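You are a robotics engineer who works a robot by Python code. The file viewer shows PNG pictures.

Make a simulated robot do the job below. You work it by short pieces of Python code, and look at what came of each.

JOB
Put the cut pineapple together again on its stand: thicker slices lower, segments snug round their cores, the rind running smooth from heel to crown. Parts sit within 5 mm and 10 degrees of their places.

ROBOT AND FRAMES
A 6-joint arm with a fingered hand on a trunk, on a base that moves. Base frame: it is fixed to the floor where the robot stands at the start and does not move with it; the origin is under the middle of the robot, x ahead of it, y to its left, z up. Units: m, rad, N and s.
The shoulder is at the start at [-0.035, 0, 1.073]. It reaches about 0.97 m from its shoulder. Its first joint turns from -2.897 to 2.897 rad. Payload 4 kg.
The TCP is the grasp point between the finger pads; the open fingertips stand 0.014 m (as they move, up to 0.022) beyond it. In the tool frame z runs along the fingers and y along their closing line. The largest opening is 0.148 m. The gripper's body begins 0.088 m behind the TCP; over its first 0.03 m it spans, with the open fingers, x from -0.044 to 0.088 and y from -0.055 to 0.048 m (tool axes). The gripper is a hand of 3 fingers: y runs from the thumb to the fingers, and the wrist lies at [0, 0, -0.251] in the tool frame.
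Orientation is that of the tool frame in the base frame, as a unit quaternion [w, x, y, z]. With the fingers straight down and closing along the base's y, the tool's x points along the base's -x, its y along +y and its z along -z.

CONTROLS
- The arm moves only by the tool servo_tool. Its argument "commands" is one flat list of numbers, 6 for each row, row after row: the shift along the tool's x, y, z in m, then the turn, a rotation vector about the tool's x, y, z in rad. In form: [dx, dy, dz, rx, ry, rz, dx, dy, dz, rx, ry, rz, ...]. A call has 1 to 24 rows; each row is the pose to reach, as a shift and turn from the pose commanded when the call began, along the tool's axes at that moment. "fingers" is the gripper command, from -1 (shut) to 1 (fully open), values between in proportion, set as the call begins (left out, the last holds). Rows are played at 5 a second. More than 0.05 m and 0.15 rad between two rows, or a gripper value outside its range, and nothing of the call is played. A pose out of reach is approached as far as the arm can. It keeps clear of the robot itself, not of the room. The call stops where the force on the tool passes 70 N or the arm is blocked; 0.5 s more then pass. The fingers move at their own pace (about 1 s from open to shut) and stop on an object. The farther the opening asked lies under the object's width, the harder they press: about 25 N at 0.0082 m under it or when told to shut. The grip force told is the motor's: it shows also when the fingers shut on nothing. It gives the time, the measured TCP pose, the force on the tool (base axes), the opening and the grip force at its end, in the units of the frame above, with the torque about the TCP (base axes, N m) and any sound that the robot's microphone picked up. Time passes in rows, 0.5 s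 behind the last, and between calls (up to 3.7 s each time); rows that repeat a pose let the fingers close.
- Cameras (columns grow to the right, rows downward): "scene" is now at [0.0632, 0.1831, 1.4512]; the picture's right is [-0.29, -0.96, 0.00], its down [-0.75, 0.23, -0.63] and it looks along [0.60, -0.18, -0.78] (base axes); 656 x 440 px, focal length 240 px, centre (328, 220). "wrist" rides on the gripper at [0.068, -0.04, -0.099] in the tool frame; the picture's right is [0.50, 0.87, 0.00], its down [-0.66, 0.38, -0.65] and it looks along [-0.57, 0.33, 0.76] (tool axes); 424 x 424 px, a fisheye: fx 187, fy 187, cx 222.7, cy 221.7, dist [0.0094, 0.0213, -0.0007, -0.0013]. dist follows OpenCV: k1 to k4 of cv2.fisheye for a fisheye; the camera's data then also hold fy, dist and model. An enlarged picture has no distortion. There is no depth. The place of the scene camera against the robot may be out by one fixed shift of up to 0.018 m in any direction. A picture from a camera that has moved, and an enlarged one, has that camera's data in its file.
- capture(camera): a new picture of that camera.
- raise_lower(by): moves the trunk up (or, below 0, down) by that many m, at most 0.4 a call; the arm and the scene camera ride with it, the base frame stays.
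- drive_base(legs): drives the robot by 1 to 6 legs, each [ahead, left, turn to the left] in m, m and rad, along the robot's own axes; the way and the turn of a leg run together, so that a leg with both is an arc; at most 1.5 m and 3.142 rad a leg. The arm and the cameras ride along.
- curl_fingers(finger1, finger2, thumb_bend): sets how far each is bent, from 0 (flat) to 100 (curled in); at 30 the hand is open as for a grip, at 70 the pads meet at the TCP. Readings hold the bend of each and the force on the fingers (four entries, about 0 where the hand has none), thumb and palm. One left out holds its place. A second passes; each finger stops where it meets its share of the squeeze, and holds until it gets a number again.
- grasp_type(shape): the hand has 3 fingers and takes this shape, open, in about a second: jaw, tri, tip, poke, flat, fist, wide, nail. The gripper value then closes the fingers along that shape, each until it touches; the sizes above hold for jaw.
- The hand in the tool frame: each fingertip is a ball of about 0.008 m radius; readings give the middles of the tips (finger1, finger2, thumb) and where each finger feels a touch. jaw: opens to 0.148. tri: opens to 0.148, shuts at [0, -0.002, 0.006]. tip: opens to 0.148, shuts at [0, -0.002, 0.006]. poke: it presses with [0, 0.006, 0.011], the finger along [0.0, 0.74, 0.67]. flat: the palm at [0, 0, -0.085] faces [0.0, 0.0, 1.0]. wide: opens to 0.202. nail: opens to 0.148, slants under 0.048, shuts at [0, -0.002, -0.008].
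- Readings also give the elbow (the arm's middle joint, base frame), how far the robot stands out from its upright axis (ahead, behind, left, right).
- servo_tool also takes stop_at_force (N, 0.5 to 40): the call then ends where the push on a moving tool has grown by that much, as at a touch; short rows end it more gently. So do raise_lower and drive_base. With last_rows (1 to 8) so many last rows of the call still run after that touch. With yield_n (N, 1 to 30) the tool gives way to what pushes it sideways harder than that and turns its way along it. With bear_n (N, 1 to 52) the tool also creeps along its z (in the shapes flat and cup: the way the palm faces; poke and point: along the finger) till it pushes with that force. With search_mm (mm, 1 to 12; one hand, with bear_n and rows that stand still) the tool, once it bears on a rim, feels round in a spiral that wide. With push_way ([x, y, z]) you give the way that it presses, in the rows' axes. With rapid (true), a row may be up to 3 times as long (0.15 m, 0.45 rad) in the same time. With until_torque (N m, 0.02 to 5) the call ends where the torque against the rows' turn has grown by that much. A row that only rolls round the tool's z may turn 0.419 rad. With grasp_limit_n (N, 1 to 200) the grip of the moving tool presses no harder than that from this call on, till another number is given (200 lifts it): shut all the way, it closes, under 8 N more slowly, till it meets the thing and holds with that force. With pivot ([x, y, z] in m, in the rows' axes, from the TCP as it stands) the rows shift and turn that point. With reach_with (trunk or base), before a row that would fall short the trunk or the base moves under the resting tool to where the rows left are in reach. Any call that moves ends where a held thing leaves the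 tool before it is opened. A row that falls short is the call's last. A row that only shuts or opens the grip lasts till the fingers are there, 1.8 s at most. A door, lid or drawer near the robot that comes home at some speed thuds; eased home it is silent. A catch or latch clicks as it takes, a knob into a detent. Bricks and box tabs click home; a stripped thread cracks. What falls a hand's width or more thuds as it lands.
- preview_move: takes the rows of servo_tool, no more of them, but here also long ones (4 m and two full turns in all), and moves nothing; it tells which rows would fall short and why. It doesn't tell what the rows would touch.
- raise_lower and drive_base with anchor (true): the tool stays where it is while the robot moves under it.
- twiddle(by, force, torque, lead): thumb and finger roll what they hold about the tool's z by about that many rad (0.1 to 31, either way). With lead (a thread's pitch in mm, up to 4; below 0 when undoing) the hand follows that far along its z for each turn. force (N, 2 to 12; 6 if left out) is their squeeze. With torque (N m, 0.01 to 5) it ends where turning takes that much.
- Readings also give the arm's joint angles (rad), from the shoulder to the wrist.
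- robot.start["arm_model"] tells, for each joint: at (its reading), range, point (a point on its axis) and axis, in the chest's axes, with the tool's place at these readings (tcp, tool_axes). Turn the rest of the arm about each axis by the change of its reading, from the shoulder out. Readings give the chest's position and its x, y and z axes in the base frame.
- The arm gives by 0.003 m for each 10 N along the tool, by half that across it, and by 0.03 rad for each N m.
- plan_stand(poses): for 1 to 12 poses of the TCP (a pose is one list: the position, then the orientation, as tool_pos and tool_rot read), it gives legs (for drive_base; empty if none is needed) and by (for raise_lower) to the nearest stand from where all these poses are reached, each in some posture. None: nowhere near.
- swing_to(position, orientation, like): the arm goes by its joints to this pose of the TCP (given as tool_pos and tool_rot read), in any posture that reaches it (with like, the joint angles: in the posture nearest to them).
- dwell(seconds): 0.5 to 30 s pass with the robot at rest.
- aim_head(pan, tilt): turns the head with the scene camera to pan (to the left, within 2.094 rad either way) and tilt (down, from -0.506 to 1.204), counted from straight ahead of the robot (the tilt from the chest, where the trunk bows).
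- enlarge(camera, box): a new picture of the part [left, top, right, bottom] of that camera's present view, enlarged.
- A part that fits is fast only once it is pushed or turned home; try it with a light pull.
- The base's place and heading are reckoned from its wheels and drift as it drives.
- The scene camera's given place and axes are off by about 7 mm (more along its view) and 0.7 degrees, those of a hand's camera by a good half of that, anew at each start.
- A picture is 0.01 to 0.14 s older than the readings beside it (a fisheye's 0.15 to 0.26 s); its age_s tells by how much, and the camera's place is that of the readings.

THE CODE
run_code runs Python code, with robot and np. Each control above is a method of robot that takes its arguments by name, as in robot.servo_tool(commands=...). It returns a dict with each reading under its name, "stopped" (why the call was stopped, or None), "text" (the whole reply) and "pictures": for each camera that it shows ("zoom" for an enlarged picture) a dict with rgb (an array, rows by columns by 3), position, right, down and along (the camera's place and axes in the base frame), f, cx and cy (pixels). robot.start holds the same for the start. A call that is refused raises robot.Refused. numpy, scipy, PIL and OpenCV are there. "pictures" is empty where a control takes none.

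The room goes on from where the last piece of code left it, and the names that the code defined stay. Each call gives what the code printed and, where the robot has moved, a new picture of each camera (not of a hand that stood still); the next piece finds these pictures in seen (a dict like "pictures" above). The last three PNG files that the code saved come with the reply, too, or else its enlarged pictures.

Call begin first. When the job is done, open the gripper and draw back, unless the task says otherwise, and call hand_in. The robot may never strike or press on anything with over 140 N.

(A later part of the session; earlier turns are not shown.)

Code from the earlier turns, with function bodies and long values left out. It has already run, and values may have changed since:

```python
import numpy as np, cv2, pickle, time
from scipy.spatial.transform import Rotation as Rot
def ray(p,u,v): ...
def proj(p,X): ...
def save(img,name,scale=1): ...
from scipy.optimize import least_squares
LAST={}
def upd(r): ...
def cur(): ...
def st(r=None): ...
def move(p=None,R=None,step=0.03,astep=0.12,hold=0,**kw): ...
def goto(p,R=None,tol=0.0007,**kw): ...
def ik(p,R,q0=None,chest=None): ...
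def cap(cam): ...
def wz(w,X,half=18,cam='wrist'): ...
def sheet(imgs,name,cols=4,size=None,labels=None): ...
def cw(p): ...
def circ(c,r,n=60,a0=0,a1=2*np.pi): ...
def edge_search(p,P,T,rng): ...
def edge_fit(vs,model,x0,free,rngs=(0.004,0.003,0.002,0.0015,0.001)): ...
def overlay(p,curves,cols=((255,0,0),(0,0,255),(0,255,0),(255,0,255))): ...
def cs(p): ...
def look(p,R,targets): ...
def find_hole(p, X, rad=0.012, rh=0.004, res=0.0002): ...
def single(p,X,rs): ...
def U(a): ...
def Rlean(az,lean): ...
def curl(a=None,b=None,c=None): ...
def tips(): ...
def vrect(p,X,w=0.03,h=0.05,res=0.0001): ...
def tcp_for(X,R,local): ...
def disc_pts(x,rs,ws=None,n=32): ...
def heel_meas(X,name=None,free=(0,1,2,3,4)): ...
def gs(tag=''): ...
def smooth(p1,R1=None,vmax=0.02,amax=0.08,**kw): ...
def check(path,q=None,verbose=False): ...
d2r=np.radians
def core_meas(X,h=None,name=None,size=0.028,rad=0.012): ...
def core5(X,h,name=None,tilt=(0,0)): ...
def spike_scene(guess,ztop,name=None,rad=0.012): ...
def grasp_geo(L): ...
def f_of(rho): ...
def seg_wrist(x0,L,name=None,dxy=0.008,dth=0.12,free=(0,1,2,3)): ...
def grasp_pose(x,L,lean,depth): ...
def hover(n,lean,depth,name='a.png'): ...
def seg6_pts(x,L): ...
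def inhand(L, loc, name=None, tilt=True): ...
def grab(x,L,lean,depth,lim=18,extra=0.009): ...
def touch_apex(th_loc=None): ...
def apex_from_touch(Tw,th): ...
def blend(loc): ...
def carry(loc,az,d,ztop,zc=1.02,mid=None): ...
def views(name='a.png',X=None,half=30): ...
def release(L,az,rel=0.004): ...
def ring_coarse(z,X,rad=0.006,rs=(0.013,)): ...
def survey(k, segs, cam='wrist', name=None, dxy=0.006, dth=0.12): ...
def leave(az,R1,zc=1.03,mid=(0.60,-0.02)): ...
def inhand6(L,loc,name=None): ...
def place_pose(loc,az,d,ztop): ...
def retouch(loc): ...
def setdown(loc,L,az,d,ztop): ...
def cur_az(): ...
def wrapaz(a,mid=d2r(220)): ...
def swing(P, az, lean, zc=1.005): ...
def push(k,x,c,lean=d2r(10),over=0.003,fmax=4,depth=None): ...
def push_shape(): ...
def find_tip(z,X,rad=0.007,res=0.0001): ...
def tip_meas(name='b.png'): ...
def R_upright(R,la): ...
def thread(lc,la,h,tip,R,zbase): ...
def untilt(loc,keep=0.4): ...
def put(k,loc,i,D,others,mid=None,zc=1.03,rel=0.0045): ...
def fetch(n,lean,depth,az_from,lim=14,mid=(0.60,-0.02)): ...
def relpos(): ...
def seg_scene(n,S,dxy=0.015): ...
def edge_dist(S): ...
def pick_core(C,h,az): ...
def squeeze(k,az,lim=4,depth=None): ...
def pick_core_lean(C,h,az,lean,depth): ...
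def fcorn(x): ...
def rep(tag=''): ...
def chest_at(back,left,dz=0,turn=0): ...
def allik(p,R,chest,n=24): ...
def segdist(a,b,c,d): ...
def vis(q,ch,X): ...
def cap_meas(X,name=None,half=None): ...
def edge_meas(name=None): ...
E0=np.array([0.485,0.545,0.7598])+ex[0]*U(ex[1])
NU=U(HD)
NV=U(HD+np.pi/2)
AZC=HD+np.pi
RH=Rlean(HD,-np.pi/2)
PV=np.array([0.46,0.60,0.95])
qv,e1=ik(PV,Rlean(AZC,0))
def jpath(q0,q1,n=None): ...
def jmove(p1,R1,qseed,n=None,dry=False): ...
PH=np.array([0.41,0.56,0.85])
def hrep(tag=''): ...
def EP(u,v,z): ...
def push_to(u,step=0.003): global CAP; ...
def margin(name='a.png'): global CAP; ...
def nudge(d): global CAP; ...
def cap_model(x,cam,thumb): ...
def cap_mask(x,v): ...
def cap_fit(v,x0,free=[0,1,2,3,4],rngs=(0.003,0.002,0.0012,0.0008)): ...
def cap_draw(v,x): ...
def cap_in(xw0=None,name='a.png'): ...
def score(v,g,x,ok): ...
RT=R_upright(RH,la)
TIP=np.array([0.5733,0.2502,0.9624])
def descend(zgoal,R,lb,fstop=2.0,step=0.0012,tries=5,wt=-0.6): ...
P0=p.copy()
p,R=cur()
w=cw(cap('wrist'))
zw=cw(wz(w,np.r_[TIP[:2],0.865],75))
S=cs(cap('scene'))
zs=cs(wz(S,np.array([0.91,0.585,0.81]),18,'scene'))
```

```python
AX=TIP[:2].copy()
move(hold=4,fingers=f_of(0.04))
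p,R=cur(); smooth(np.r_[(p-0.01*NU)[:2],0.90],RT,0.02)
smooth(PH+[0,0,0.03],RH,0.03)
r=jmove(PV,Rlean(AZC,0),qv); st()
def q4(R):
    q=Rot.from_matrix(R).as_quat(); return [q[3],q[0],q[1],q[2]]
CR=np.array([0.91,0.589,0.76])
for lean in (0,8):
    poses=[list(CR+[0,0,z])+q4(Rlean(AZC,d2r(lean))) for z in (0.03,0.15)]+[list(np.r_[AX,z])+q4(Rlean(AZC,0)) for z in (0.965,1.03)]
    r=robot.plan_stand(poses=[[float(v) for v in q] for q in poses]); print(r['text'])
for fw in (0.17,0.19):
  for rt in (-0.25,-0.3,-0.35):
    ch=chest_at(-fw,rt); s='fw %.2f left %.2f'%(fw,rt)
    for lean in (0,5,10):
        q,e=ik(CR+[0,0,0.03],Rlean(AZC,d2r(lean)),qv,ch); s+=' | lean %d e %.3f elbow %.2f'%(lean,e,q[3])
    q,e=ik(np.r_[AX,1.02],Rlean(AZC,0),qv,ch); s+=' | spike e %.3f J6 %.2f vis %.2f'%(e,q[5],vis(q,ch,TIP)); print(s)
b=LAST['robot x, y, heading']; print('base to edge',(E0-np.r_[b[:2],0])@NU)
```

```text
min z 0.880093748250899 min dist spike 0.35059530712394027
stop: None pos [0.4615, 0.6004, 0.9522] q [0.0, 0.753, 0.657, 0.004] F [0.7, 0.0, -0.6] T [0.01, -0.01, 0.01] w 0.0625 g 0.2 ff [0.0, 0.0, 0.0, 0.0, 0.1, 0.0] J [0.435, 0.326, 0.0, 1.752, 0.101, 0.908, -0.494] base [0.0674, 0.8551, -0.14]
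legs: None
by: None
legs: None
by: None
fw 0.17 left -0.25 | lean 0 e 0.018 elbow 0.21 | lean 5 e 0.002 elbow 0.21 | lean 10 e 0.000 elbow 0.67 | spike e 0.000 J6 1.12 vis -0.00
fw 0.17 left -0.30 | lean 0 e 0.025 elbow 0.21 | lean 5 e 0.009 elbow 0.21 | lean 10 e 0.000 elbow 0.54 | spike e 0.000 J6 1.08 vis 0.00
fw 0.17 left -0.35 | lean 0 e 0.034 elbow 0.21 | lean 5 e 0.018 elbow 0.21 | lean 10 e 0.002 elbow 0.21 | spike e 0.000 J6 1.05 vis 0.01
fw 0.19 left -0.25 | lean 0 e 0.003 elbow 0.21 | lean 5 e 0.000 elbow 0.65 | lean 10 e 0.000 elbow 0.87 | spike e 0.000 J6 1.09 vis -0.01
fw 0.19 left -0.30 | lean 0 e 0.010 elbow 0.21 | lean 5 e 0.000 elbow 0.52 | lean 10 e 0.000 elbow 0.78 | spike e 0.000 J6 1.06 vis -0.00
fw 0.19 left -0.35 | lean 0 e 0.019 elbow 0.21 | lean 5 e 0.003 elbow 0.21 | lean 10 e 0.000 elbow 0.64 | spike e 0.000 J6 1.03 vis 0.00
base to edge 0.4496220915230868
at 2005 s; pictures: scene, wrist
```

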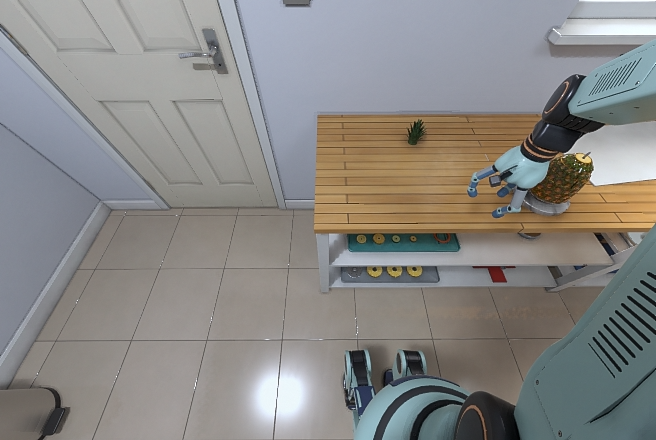

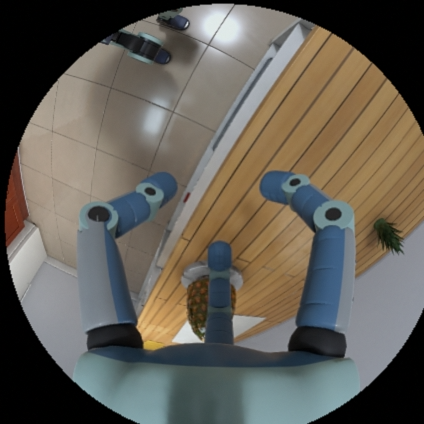

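```python
def sh():
    b=LAST['robot x, y, heading']; cp=np.array(LAST['chest position']); cR=np.array(LAST['chest axes']).T
    s=cp+cR@np.array([0.03,0,0]); print('shoulder ahead %.3f z %.3f'%((s-np.r_[b[:2],0])@U(b[2]),s[2]),'pitch %.1f'%np.degrees(np.arcsin(cR[2,0])),LAST['trunk travel left (down, up)'],LAST['stands out'],cur()[0])
sh()
upd(robot.raise_lower(by=-0.06)); sh()
upd(robot.raise_lower(by=0.06)); sh()
upd(robot.raise_lower(by=0.05)); sh()
upd(robot.raise_lower(by=-0.05)); sh()
```

```text
shoulder ahead -0.038 z 1.072 pitch -9.7 [-0.223, 0.093] [0.484, 0.303, 0.335, 0.268] [0.4615 0.6004 0.9522]
shoulder ahead -0.041 z 1.013 pitch -11.1 [-0.163, 0.153] [0.485, 0.314, 0.334, 0.269] [0.4617 0.5997 0.8923]
shoulder ahead -0.038 z 1.070 pitch -9.7 [-0.223, 0.093] [0.485, 0.303, 0.335, 0.269] [0.4614 0.5997 0.9509]
shoulder ahead -0.028 z 1.123 pitch -7.6 [-0.273, 0.043] [0.484, 0.28, 0.335, 0.268] [0.4595 0.5994 1.0008]
shoulder ahead -0.037 z 1.071 pitch -9.8 [-0.223, 0.093] [0.485, 0.302, 0.334, 0.268] [0.4624 0.5992 0.9509]
at 2010 s; pictures: scene, wrist
```

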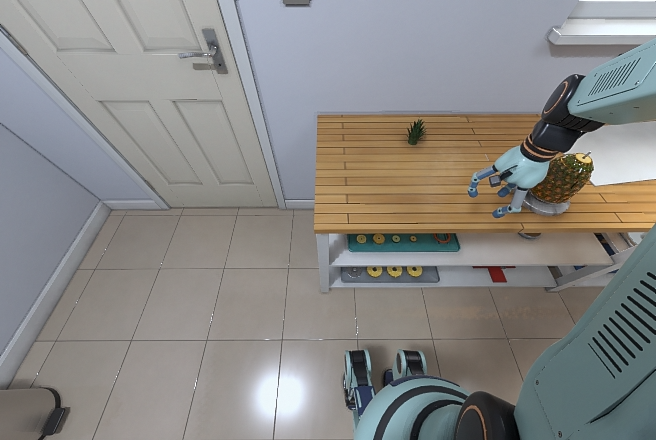

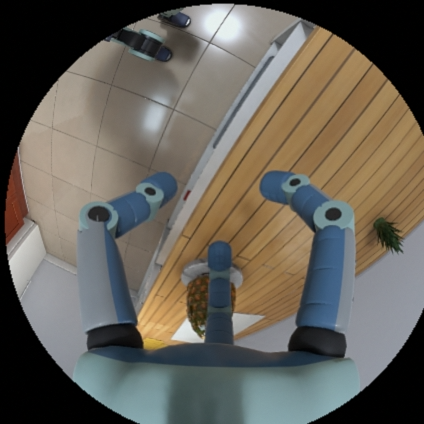

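```python
smooth(np.array([0.48,0.82,0.98]),Rlean(AZC,0),0.04)
r=upd(robot.drive_base(legs=[[0,-0.22,0],[0.195,0,0]])); print(r['stopped']); st()
b=LAST['robot x, y, heading']; print('base to edge',(E0-np.r_[b[:2],0])@NU)
S=cs(cap('scene')); zs=cs(wz(S,CR+[0,0,0.04],20,'scene')); save(overlay(zs,[circ(CR,0.02)]),'c.png',1.5)
for lean in (0,3,5,8):
    q,e=ik(CR+[0,0,0.03],Rlean(AZC,d2r(lean)),qv); print(lean,e,q)
```

```text
None
stop: None pos [0.6414, 0.575, 0.9818] q [-0.001, 0.747, 0.665, 0.0] F [-0.5, -0.1, -0.2] T [0.02, -0.02, 0.01] w 0.0625 g 0.0 ff [0.0, 0.1, 0.1, 0.0, 0.0, 0.1] J [-0.049, 0.141, 0.0, 1.922, -0.007, 0.909, 0.042] base [0.2332, 0.61, -0.127]
base to edge 0.2530051168743159
0 9.294000062244188e-09 [-0.0973  1.1897  0.      0.5312 -0.0173  1.2518  0.1075]
3 5.219545074652775e-10 [-0.0992  1.1059  0.      0.7086 -0.0248  1.1061  0.1141]
5 4.743729506029523e-13 [-0.1005  1.0646  0.      0.7979 -0.0305  1.0235  0.1193]
8 4.371244563884869e-10 [-0.1025  1.0138  0.      0.9107 -0.0406  0.9097  0.1287]
at 2016 s; pictures: scene, wrist, c.png
```

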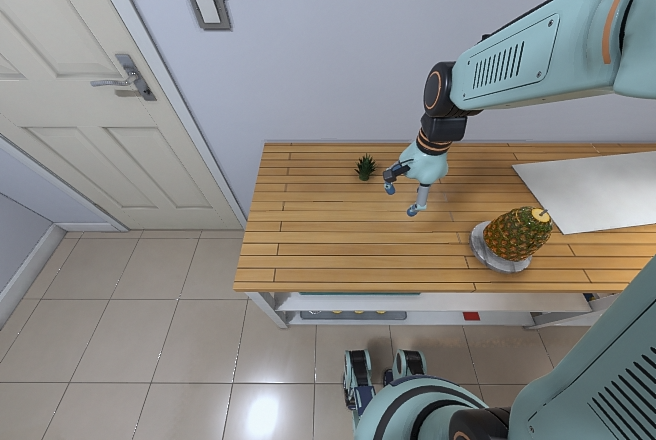

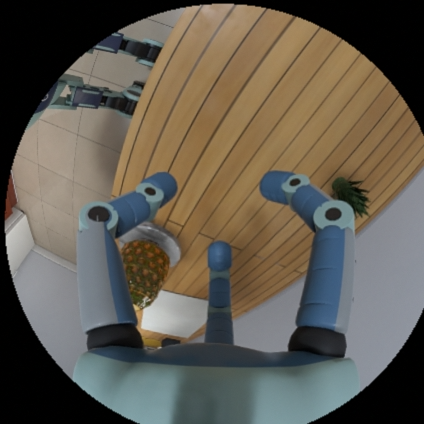

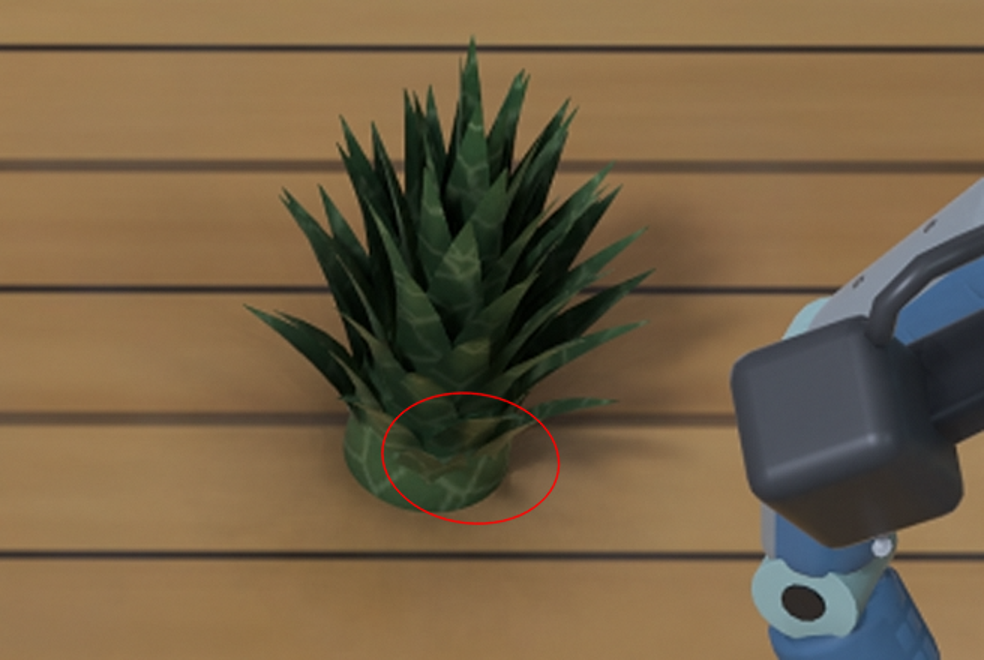

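```python
CR=np.array([0.914,0.599,0.7598]); VK=[]
move(hold=3,fingers=1)
def stem_fit(vs,X,r0=0.019,freer=True):
    out=[]
    x=np.r_[X[:2],r0]
    def mk(v):
        d=v['position'][:2]-X[:2]; a0=np.arctan2(d[1],d[0]); return a0+np.linspace(-1.25,1.25,30)
    for v in vs:
        a=mk(v)
        def model(x):
            N=np.stack([np.cos(a),np.sin(a),0*a],1); return np.r_[x[:2],X[2]]+x[2]*N,np.stack([-N[:,1],N[:,0],0*a],1),np.ones(len(a))
        xx,e,n=edge_fit([v],model,x,[0,1,2] if freer else [0,1],(0.005,0.003,0.002,0.001)); out.append(xx); print(xx,round(e,3),n)
    return out
for P,R in ((np.array([0.76,0.60,0.83]),Rlean(AZC,d2r(20))),(np.array([0.80,0.50,0.82]),Rlean(d2r(200),d2r(15))),(np.array([0.84,0.73,0.82]),Rlean(d2r(120),d2r(10)))):
    check([(P,R)]); 
    if len(VK)==2: smooth(np.array([0.74,0.62,0.86]),Rlean(AZC,d2r(10)),0.03,0.12)
    smooth(P,R,0.03,0.12); look(P,R,[(CR+[0,0,0.05],0.07,VK)])
o=stem_fit(VK+[zs],CR)
sheet([overlay(v,[circ(np.r_[x[:2],CR[2]],x[2])]+[circ(np.r_[x[:2],CR[2]+h],0.002) for h in (0.025,0.05,0.1)]) for v,x in zip(VK,o)],'a.png',3)
```

```text
to [0.76 0.6  0.83] err 0.0000 J6 0.22..0.81 elbow 1.91..1.94 J5 -0.31 J7 0.07..0.42
to [0.8  0.5  0.82] err 0.0000 J6 0.26..0.53 elbow 1.59..1.86 J5 0.33 J7 -0.85..-0.05
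to [0.84 0.73 0.82] err 0.0000 J6 0.49..0.93 elbow 1.18..1.60 J5 -0.29 J7 -0.58..1.47
[0.915  0.5983 0.0191] 0.031 30
[0.9138 0.6002 0.0206] 0.062 26
[0.9145 0.5986 0.0191] 0.025 27
[0.9135 0.5984 0.019 ] 0.022 30
at 2033 s; pictures: scene, wrist, a.png
```

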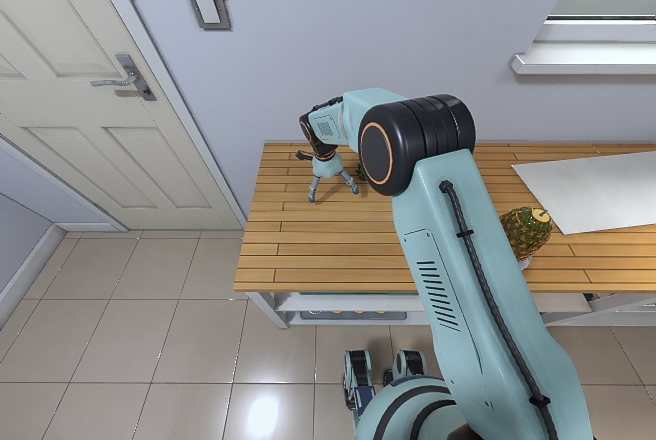

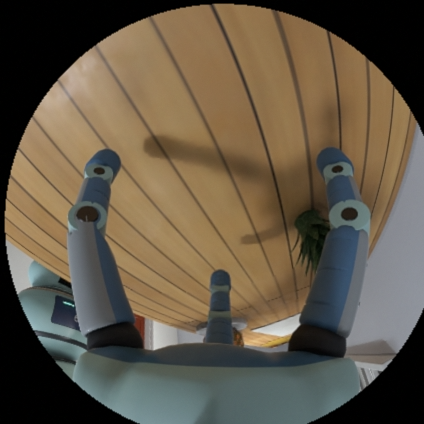

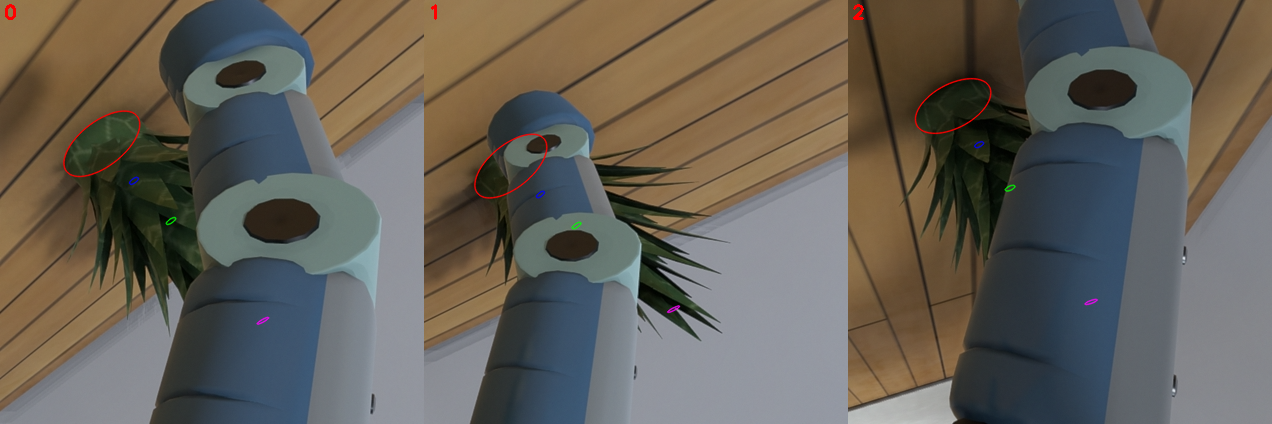

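```python
CR=np.array([0.9146,0.5985,0.7598]); R=Rlean(AZC,0)
path=[(np.r_[(CR-0.17*NU+0.05*NV)[:2],0.85],R),(np.r_[(CR-0.12*NU)[:2],0.84],R),(np.r_[CR[:2],0.835],R),(np.r_[CR[:2],0.80],R)]
check(path)
for P,R_ in path[:2]: smooth(P,R_,0.03,0.12)
r=move(path[2][0],R,step=0.006,stop_at_force=2.5); goto(path[2][0],R,step=0.003)
robot.dwell(seconds=0.6); w=cw(cap('wrist')); z=cw(wz(w,CR+[0,0,0.04],85)); o=stem_fit([z],CR,freer=False)
save(overlay(z,[circ(np.r_[o[0][:2],CR[2]],0.019)]+[circ(np.r_[o[0][:2],CR[2]+h],0.002) for h in (0.025,0.05,0.1)]),'a.png',1.8); st()
```

```text
to [0.7527 0.6704 0.85  ] err 0.0000 J6 0.79..0.88 elbow 1.26..1.58 J5 -0.06 J7 0.28..1.31
to [0.7956 0.6143 0.84  ] err 0.0000 J6 0.82..0.87 elbow 1.40..1.53 J5 -0.03 J7 0.16..0.24
to [0.9146 0.5985 0.835 ] err 0.0000 J6 0.93..1.35 elbow 0.46..1.28 J5 -0.02 J7 0.12..0.15
to [0.9146 0.5985 0.8   ] err 0.0000 J6 1.31..1.33 elbow 0.46..0.46 J5 -0.02 J7 0.12..0.12
[0.9127 0.599  0.019 ] 0.108 23
stop: None pos [0.9149, 0.596, 0.8351] q [0.002, 0.756, 0.655, 0.001] F [-0.5, 0.1, -0.7] T [0.05, -0.03, 0.01] w 0.1477 g 0.0 ff [0.0, 0.0, 0.0, 0.0, 0.1, 0.0] J [-0.108, 1.155, 0.0, 0.473, -0.019, 1.342, 0.126] base [0.2336, 0.61, -0.127]
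at 2045 s; pictures: scene, wrist, a.png
```

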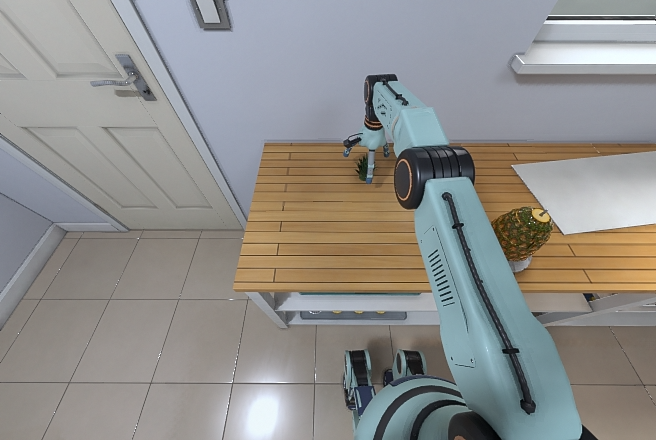

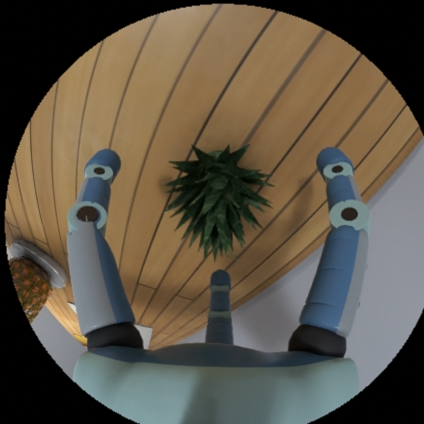

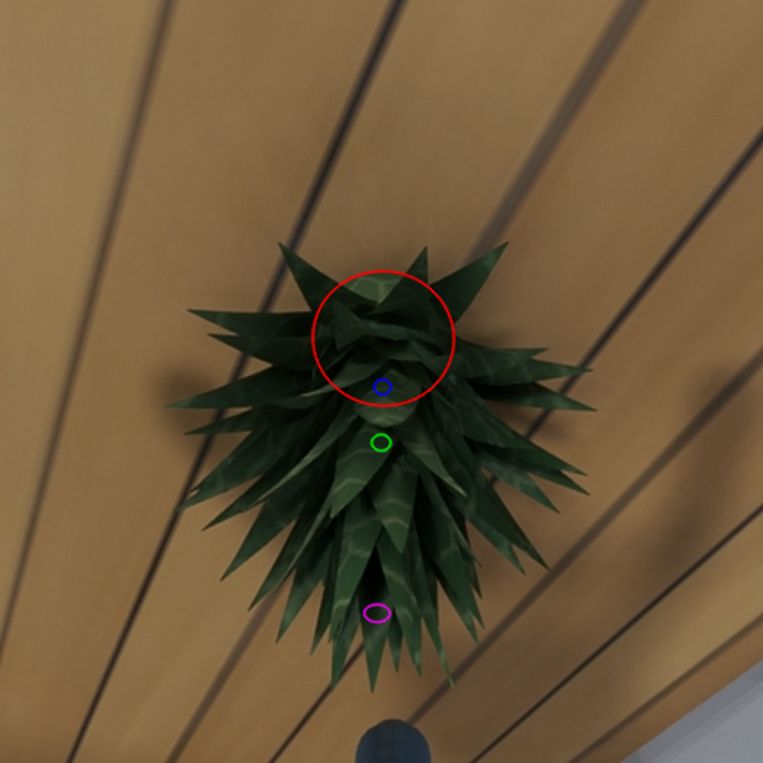

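```python
r=move(np.r_[CR[:2],0.802],R,step=0.004,stop_at_force=2); 
if not r['stopped']:
    goto(np.r_[CR[:2],0.799],R,step=0.002,tol=0.0006); rep('down')
    for rho in (0.06,0.05,0.042,0.035,0.029,0.023,0.017):
        move(hold=5,fingers=f_of(rho),grasp_limit_n=3); r=rep('rho %.3f'%rho)
        if max(r['finger forces'])>0.7: break
robot.dwell(seconds=0.6); w=cw(cap('wrist')); z=cw(wz(w,CR+[0,0,0.05],95)); save(z['rgb'],'a.png',1.8)
S=cs(cap('scene')); zs=cs(wz(S,CR+[0,0,0.04],20,'scene')); save(overlay(zs,[circ(CR,0.019)]),'c.png',1.3)
```

```text
down ff [0. 0. 0.] g 0.1 F [-0.05, -0.29, -0.11] z 0.8003 bend [30.0, 30.0, 30.0]
   rho 82.3 zc 34.9
   rho 81.2 zc 34.1
   rho 81.4 zc 35.1
rho 0.060 ff [0.  0.  0.1] g 0.1 F [-0.16, 0.01, 0.12] z 0.8003 bend [42.0, 42.0, 42.0]
   rho 60.4 zc 35.7
   rho 60.0 zc 34.1
   rho 60.4 zc 34.2
rho 0.050 ff [0.1 0.  0.1] g 0.0 F [0.01, -0.15, 0.22] z 0.8003 bend [47.0, 47.0, 47.0]
   rho 50.3 zc 34.3
   rho 49.7 zc 34.2
   rho 49.7 zc 34.9
rho 0.042 ff [0.1 0.  0. ] g 0.1 F [-0.07, 0.01, -0.05] z 0.8003 bend [52.0, 52.0, 52.0]
   rho 41.3 zc 34.5
   rho 41.8 zc 34.6
   rho 41.7 zc 34.3
STOPPED: stopped in row 6: the held thing left the tool; the commanded pose is now the measured one
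rho 0.035 ff [0.1 0.  0. ] g 0.0 F [0.02, -0.05, -0.28] z 0.8003 bend [56.0, 56.0, 56.0]
   rho 33.5 zc 34.4
   rho 33.9 zc 35.0
   rho 34.9 zc 33.9
rho 0.029 ff [0.4 0.2 0.2] g 0.0 F [-0.13, 0.04, -0.47] z 0.8002 bend [59.0, 59.0, 59.0]
   rho 28.7 zc 34.9  touch rho 23.0 z 38.2
   rho 29.4 zc 33.5  touch rho 22.8 z 38.2
   rho 28.3 zc 34.8
rho 0.023 ff [2.3 2.6 1. ] g 3.4 F [-0.27, -0.19, 0.06] z 0.8000 bend [60.0, 60.0, 60.0]
   rho 26.5 zc 35.3  touch rho 20.5 z 38.2
   rho 26.3 zc 33.9  touch rho 21.6 z 37.2
   rho 26.0 zc 35.3  touch rho 21.2 z 34.1
at 2067 s; pictures: scene, wrist, a.png, c.png
```

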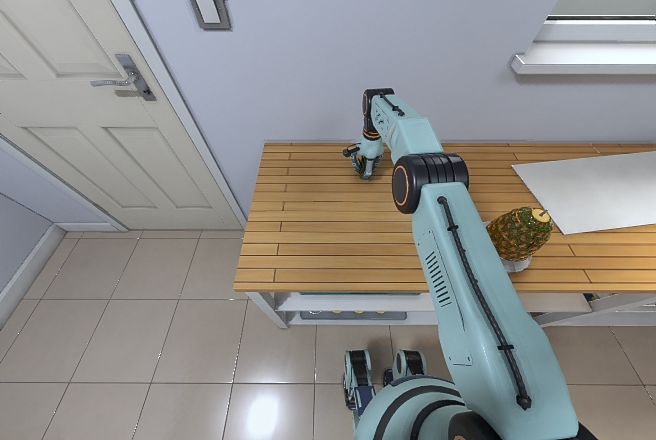

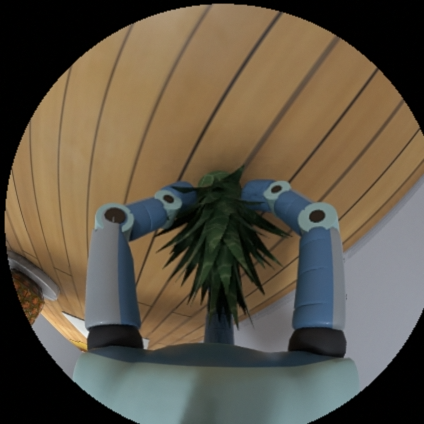

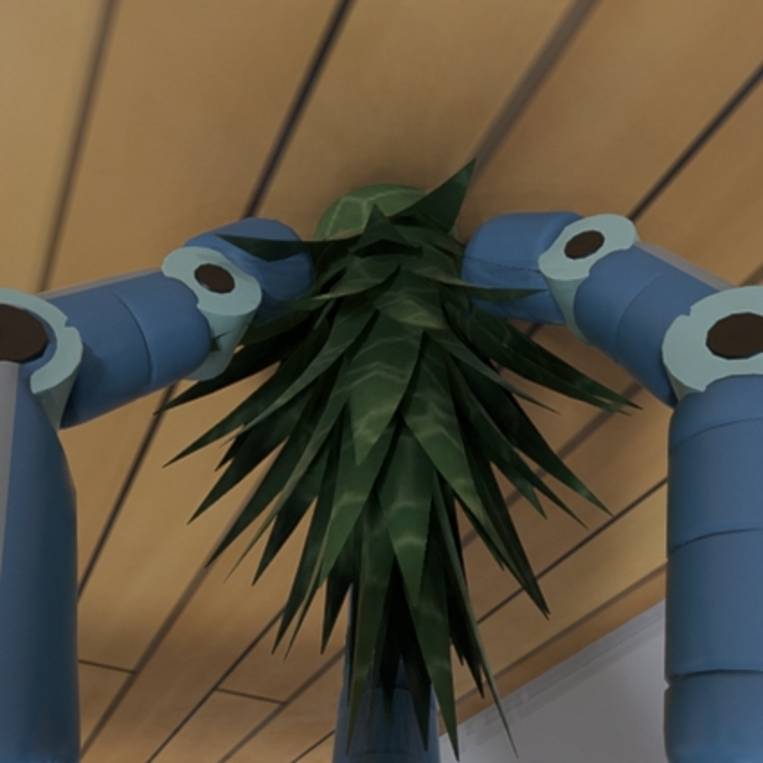

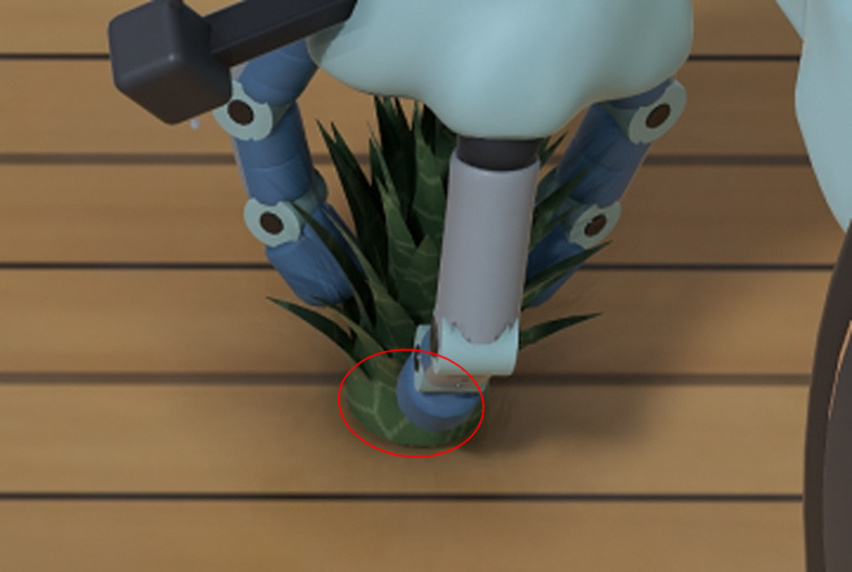

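```python
wA=z
move(hold=6,fingers=f_of(0.015),grasp_limit_n=6); rep('6N')
p,R=cur(); move(p+[0,0,0.008],R,step=0.002); rep('up'); rep('up')
robot.dwell(seconds=0.6); w=cw(cap('wrist')); z=cw(wz(w,CR+[0,0,0.058],95)); save(z['rgb'],'a.png',1.8)
S=cs(cap('scene')); zs=cs(wz(S,CR+[0,0,0.04],20,'scene')); save(overlay(zs,[circ(CR+[0,0,0.008],0.019)]),'c.png',1.3)
```

```text
6N ff [3.4 4.3 1.3] g 3.9 F [0.04, 0.09, 0.41] z 0.8001 bend [60.0, 61.0, 60.0]
   rho 25.7 zc 35.5  touch rho 20.7 z 39.3
   rho 26.2 zc 34.6  touch rho 21.5 z 37.3
   rho 25.5 zc 34.9  touch rho 28.8 z 58.2
up ff [4.3 5.1 2.3] g 6.1 F [-0.02, 0.16, -0.56] z 0.8074 bend [61.0, 61.0, 60.0]
   rho 25.7 zc 42.8  touch rho 20.9 z 46.1
   rho 25.7 zc 42.5  touch rho 21.7 z 44.4
   rho 25.5 zc 42.2  touch rho 20.1 z 42.5
up ff [4.5 5.5 2.3] g 5.6 F [0.09, -0.13, -1.15] z 0.8074 bend [61.0, 61.0, 60.0]
   rho 25.7 zc 42.8  touch rho 21.2 z 45.9
   rho 25.7 zc 42.5  touch rho 21.2 z 44.7
   rho 25.5 zc 42.2  touch rho 20.7 z 42.1
at 2073 s; pictures: scene, wrist, a.png, c.png
```

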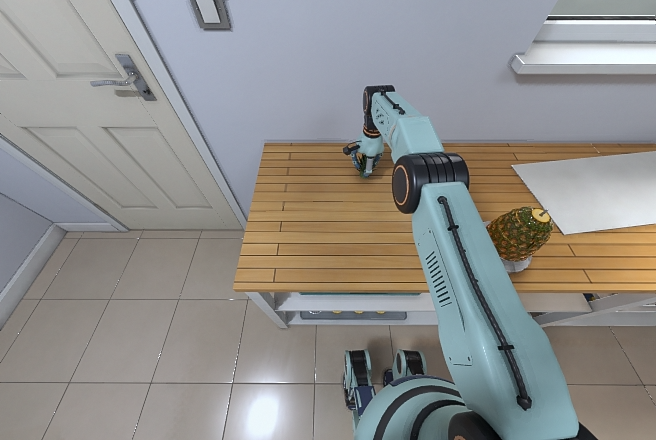

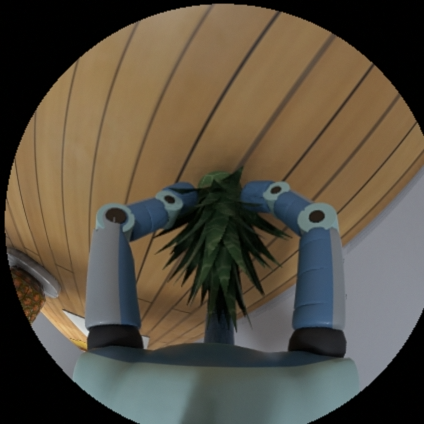

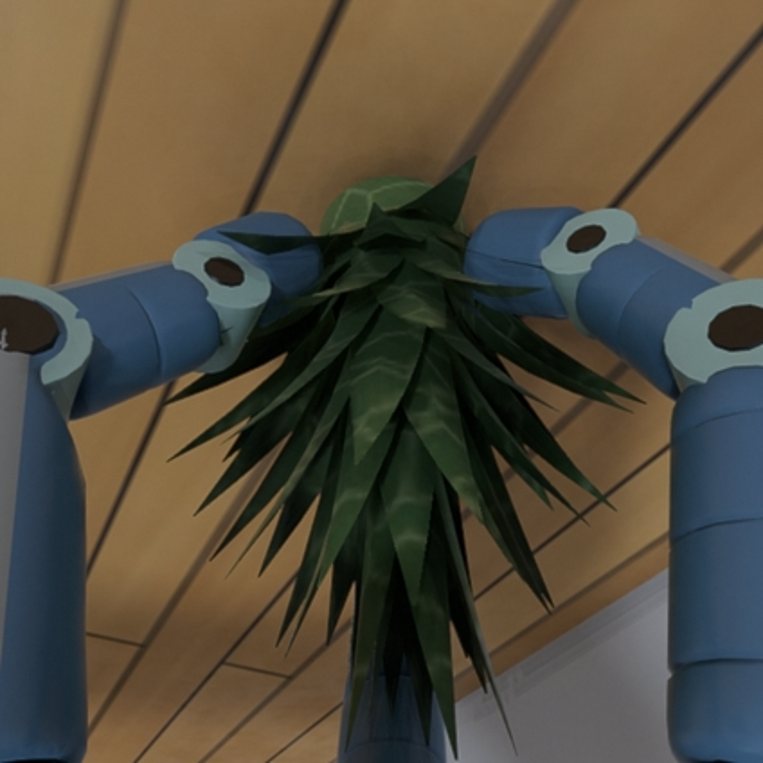

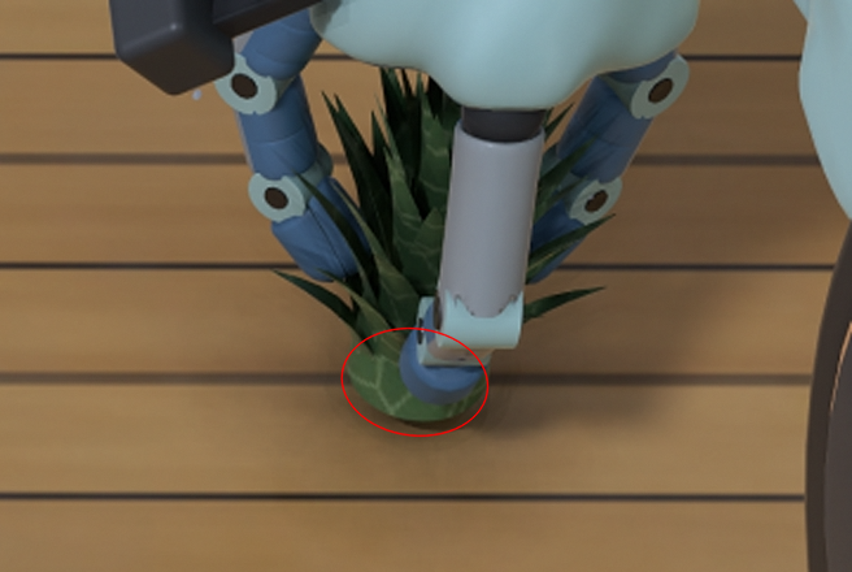

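```python
p,R=cur(); smooth(p+[0,0,0.02]-0.02*NU,R,0.008)
PK=np.array([0.70,0.62,0.84]); smooth(PK,R,0.02); rep('near')
KV=[]
def kview():
    upd(robot.dwell(seconds=0.6)); p,R=cur(); S=cs(cap('scene')); z=cs(wz(S,p+0.02*R[:,2],20,'scene')); KV.append((z,p,R))
for az in (AZC,d2r(232),d2r(112)):
    R=Rlean(az,0); smooth(PK,R,0.02,0.1); kview()
rep('after')
sheet([overlay(z,[circ(p+0.040*R[:,2],0.019)]) for z,p,R in KV],'a.png',2)
```

```text
near ff [4.2 5.6 1.7] g 5.8 F [0.15, -0.03, -1.04] z 0.8415 bend [61.0, 61.0, 60.0]
   rho 25.7 zc 76.9  touch rho 20.3 z 79.6
   rho 26.0 zc 76.7  touch rho 21.3 z 79.2
   rho 25.6 zc 77.0  touch rho 21.4 z 76.2
after ff [4.4 5.3 2.1] g 6.5 F [0.26, -0.14, -0.8] z 0.8395 bend [61.0, 61.0, 60.0]
   rho 25.2 zc 74.9  touch rho 19.5 z 78.0
   rho 26.0 zc 74.9  touch rho 20.6 z 76.6
   rho 25.6 zc 74.9  touch rho 20.3 z 74.4
at 2093 s; pictures: scene, wrist, a.png
```

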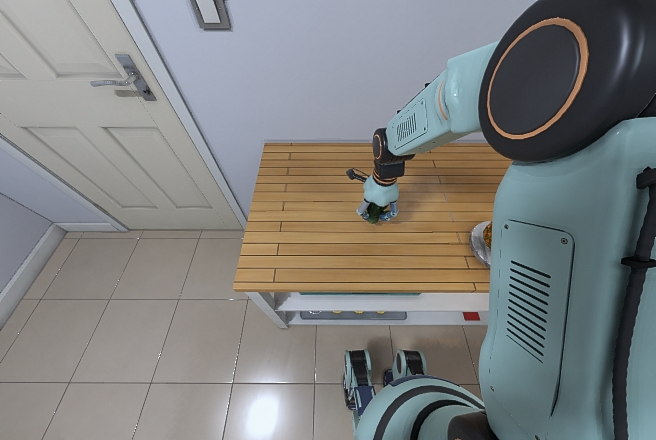

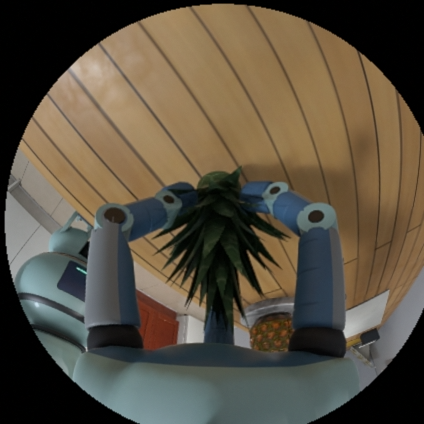

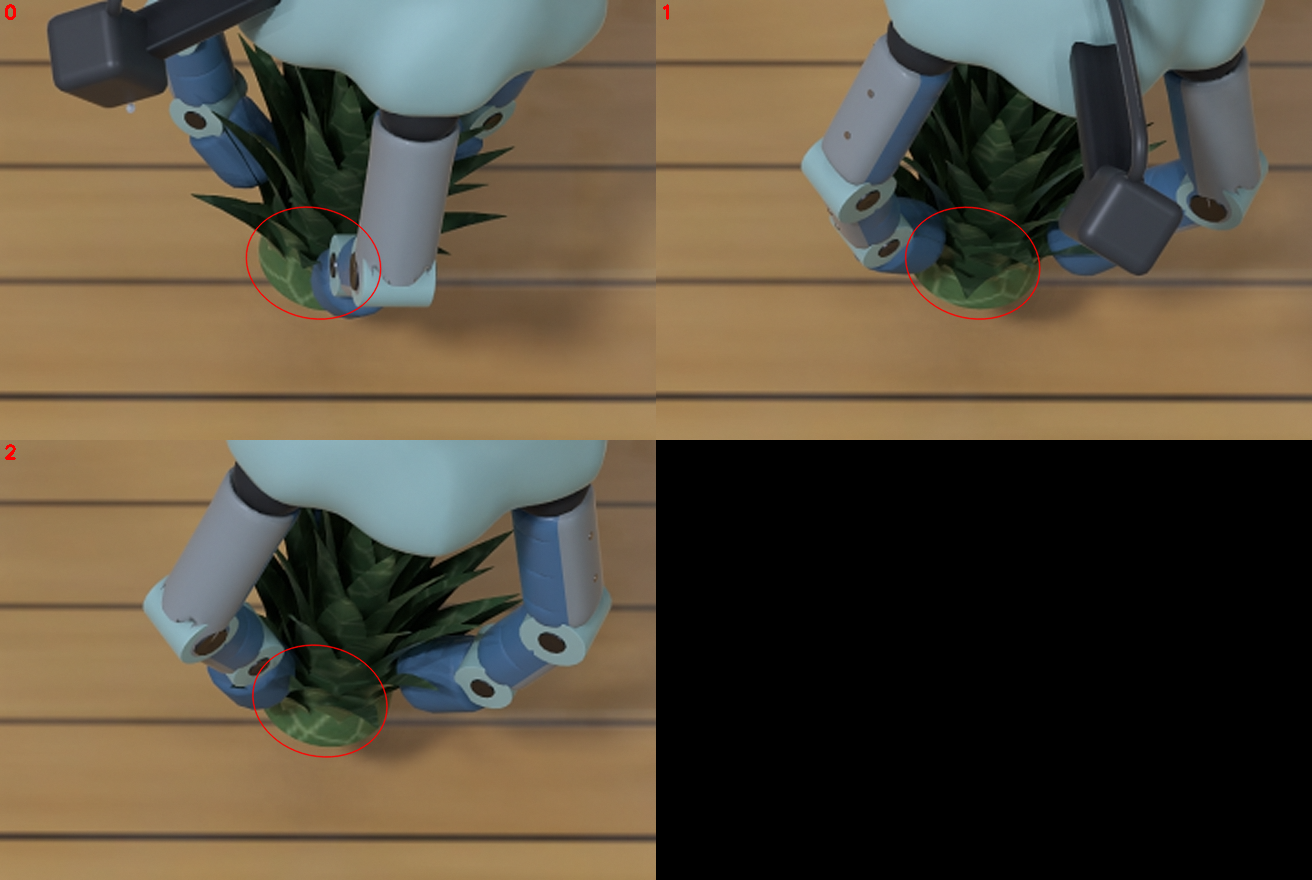

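```python
for az in (d2r(85),d2r(135),d2r(215),d2r(262)):
    R=Rlean(az,0); smooth(PK,R,0.02,0.1); kview()
def rim_pts(x,p,R,cam):
    Rr=Rot.from_rotvec([x[3],x[4],0]).as_matrix(); c=p+R@x[:3]
    a=np.linspace(0,2*np.pi,72,endpoint=False); N=np.stack([np.cos(a),np.sin(a),0*a],1)@Rr.T@R.T; T=np.stack([-np.sin(a),np.cos(a),0*a],1)@Rr.T@R.T
    return c+0.019*N,T,N
def rim_mask(x,z,p,R):
    P,T,N=rim_pts(x,p,R,None); c=z['position']; d=P-c; d/=np.linalg.norm(d,axis=1)[:,None]
    h=d.copy(); h[:,2]=0; h/=np.linalg.norm(h,axis=1)[:,None]
    ok=np.sum(N*h,1)<-0.15
    uv=proj(z,P); uo=proj(z,P+0.0022*N); ui=proj(z,P-0.002*N); im=z['rgb'].astype(int)
    g=lambda u: im[np.clip(u[:,1].round().astype(int),0,im.shape[0]-1),np.clip(u[:,0].round().astype(int),0,im.shape[1]-1)]
    co=g(uo); ci=g(ui)
    return ok&(co[:,0]>co[:,1])&(co[:,1]>co[:,2])&(ci[:,1]>ci[:,2]+8)&(ci[:,1]>ci[:,0]-5)
def rim_fit(KV,x0,free):
    x=np.array(x0,float)
    for rng in (0.003,0.002,0.0012,0.001):
        data=[]
        for z,p,R in KV:
            ok=rim_mask(x,z,p,R); P,T,N=rim_pts(x,p,R,None); m,o2=edge_search(z,P,T,rng); data.append((np.array([ray(z,*a) for a in m]),ok&o2))
        def f(y):
            xx=x.copy(); xx[free]=y; out=[]
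            for (z,p,R),(D,ok) in zip(KV,data):
                P,T,N=rim_pts(xx,p,R,None); n=np.cross(D,T); n/=np.linalg.norm(n,axis=1)[:,None]
                out.append((np.sum((P-z['position'])*n,1)*1000)[ok])
            return np.concatenate(out)
        s=least_squares(f,x[free],loss='cauchy',f_scale=0.4,x_scale='jac'); x[free]=s.x
    return x,np.median(np.abs(s.fun)),len(s.fun)
print(rim_fit(KV,[0,0,0.035,0,0],[0,1,2]))
xk,e,n=rim_fit(KV,[0,0,0.035,0,0],[0,1,2,3,4]); print(xk,e,n)
for kv in KV: 
    try:
        x,e,n=rim_fit([kv],xk,[0,1]); print('world off',1000*kv[2]@(x[:3]-xk[:3]),round(e,2),n)
    except Exception as ex: print(ex)
sheet([overlay(z,[rim_pts(xk,p,R,None)[0]]) for z,p,R in KV],'a.png',3,size=(492,330))
```

```text
(array([-0.0001,  0.0007,  0.0345,  0.    ,  0.    ]), np.float64(0.21071414151785373), 151)
[0.0003 0.0006 0.0346 0.0168 0.042 ] 0.1876768991482397 152
world off [-2.2598 -2.5292  0.0067] 0.05 17
world off [-0.5894  0.0309  0.0015] 0.06 26
world off [-0.1944  0.2091 -0.0011] 0.05 26
world off [ 0.0147 -0.4162 -0.0001] 0.05 28
world off [0.08   0.3569 0.0017] 0.03 18
world off [ 0.6591 -1.1188 -0.003 ] 0.06 31
world off [-0.1098  0.5038 -0.0019] 0.04 13
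Traceback (most recent call last):
  File "code177", line 35, in <module>
    sheet([overlay(z,[rim_pts(xk,p,R,None)[0]]) for z,p,R in KV],'a.png',3,size=(492,330))
    ~~~~~^^^^^^^^^^^^^^^^^^^^^^^^^^^^^^^^^^^^^^^^^^^^^^^^^^^^^^^^^^^^^^^^^^^^^^^^^^^^^^^^^
TypeError: unsupported operand type(s) for /: 'tuple' and 'int'
at 2108 s; pictures: scene, wrist, 2452_zoom.png, 2456_zoom.png, 2460_zoom.png
```

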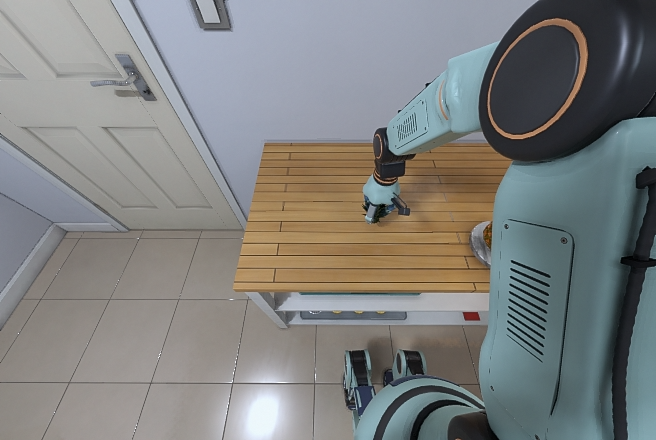

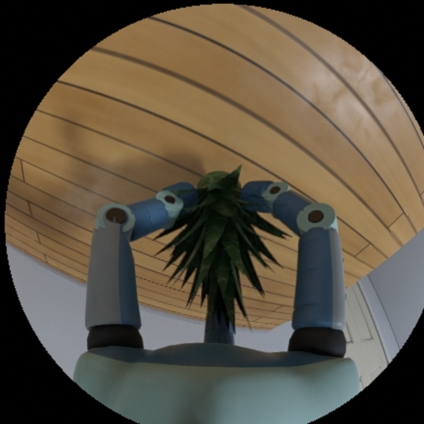

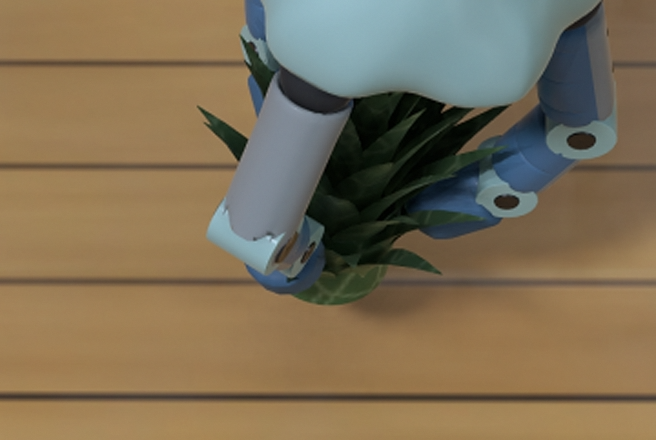

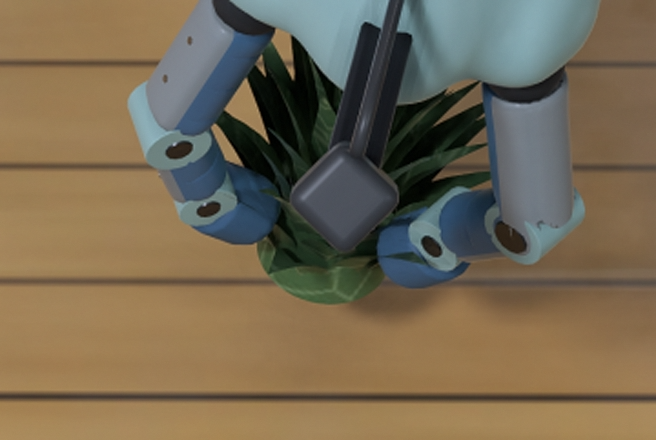

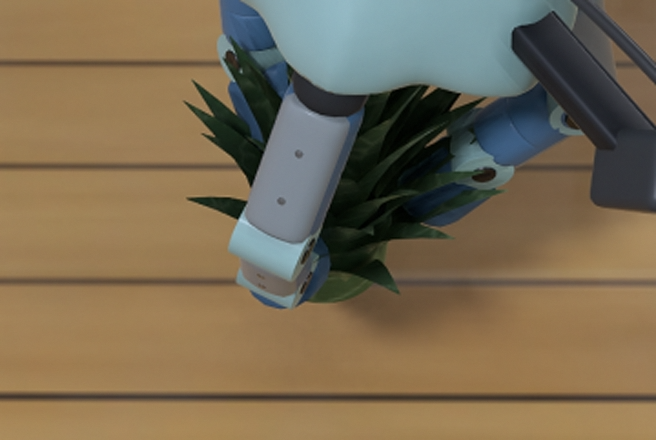

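```python
lk=np.array([0.0,0.0007,0.035]); R=Rlean(AZC,0)
PM=np.r_[AX+0.055*U(d2r(292))[:2],1.03]
check([(np.array([0.68,0.55,0.95]),R),(np.array([0.62,0.40,1.03]),R),(PM,R),(np.r_[AX,0.975],R)])
smooth(PK,R,0.02,0.1); smooth(np.array([0.68,0.55,0.95]),R,0.025); smooth(np.array([0.62,0.40,1.03]),R,0.025); smooth(PM,R,0.025); rep('at spike')
X=np.r_[AX,0.9624]
w=cw(cap('wrist')); zw=cw(wz(w,X,28)); S=cs(cap('scene')); zs=cs(wz(S,X-[0,0,0.01],14,'scene'))
t=find_tip(zw,X,0.012); ts=find_tip(zs,X,0.012); print(t,ts)
sheet([overlay(zw,[circ(t,0.0012),circ(np.r_[t[:2],0.938],0.02)]),overlay(zs,[circ(ts,0.0012),circ(np.r_[ts[:2],0.938],0.02)])],'a.png',2)
```

```text
to [0.68 0.55 0.95] err 0.0000 J6 0.67..0.88 elbow 1.81..1.83 J5 -0.00 J7 -1.25..0.01
to [0.62 0.4  1.03] err 0.0000 J6 0.90..1.07 elbow 1.76..1.82 J5 0.07 J7 -0.39..-0.05
to [0.5939 0.1992 1.03  ] err 0.0000 J6 1.08..1.22 elbow 1.35..1.72 J5 0.12 J7 -0.75..-0.45
to [0.5733 0.2502 0.975 ] err 0.0000 J6 1.00..1.14 elbow 1.46..1.66 J5 0.13 J7 -0.75..-0.73
at spike ff [4.1 5.2 2.4] g 6.1 F [0.03, -0.17, -1.02] z 1.0304 bend [61.0, 61.0, 60.0]
   rho 25.5 zc 265.3  touch rho 19.3 z 269.5
   rho 24.4 zc 265.5  touch rho 21.4 z 268.6
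   rho 24.0 zc 266.3  touch rho 20.9 z 265.5
[0.5753 0.2487 0.9624] [0.5641 0.2481 0.9624]
at 2123 s; pictures: scene, wrist, a.png
```

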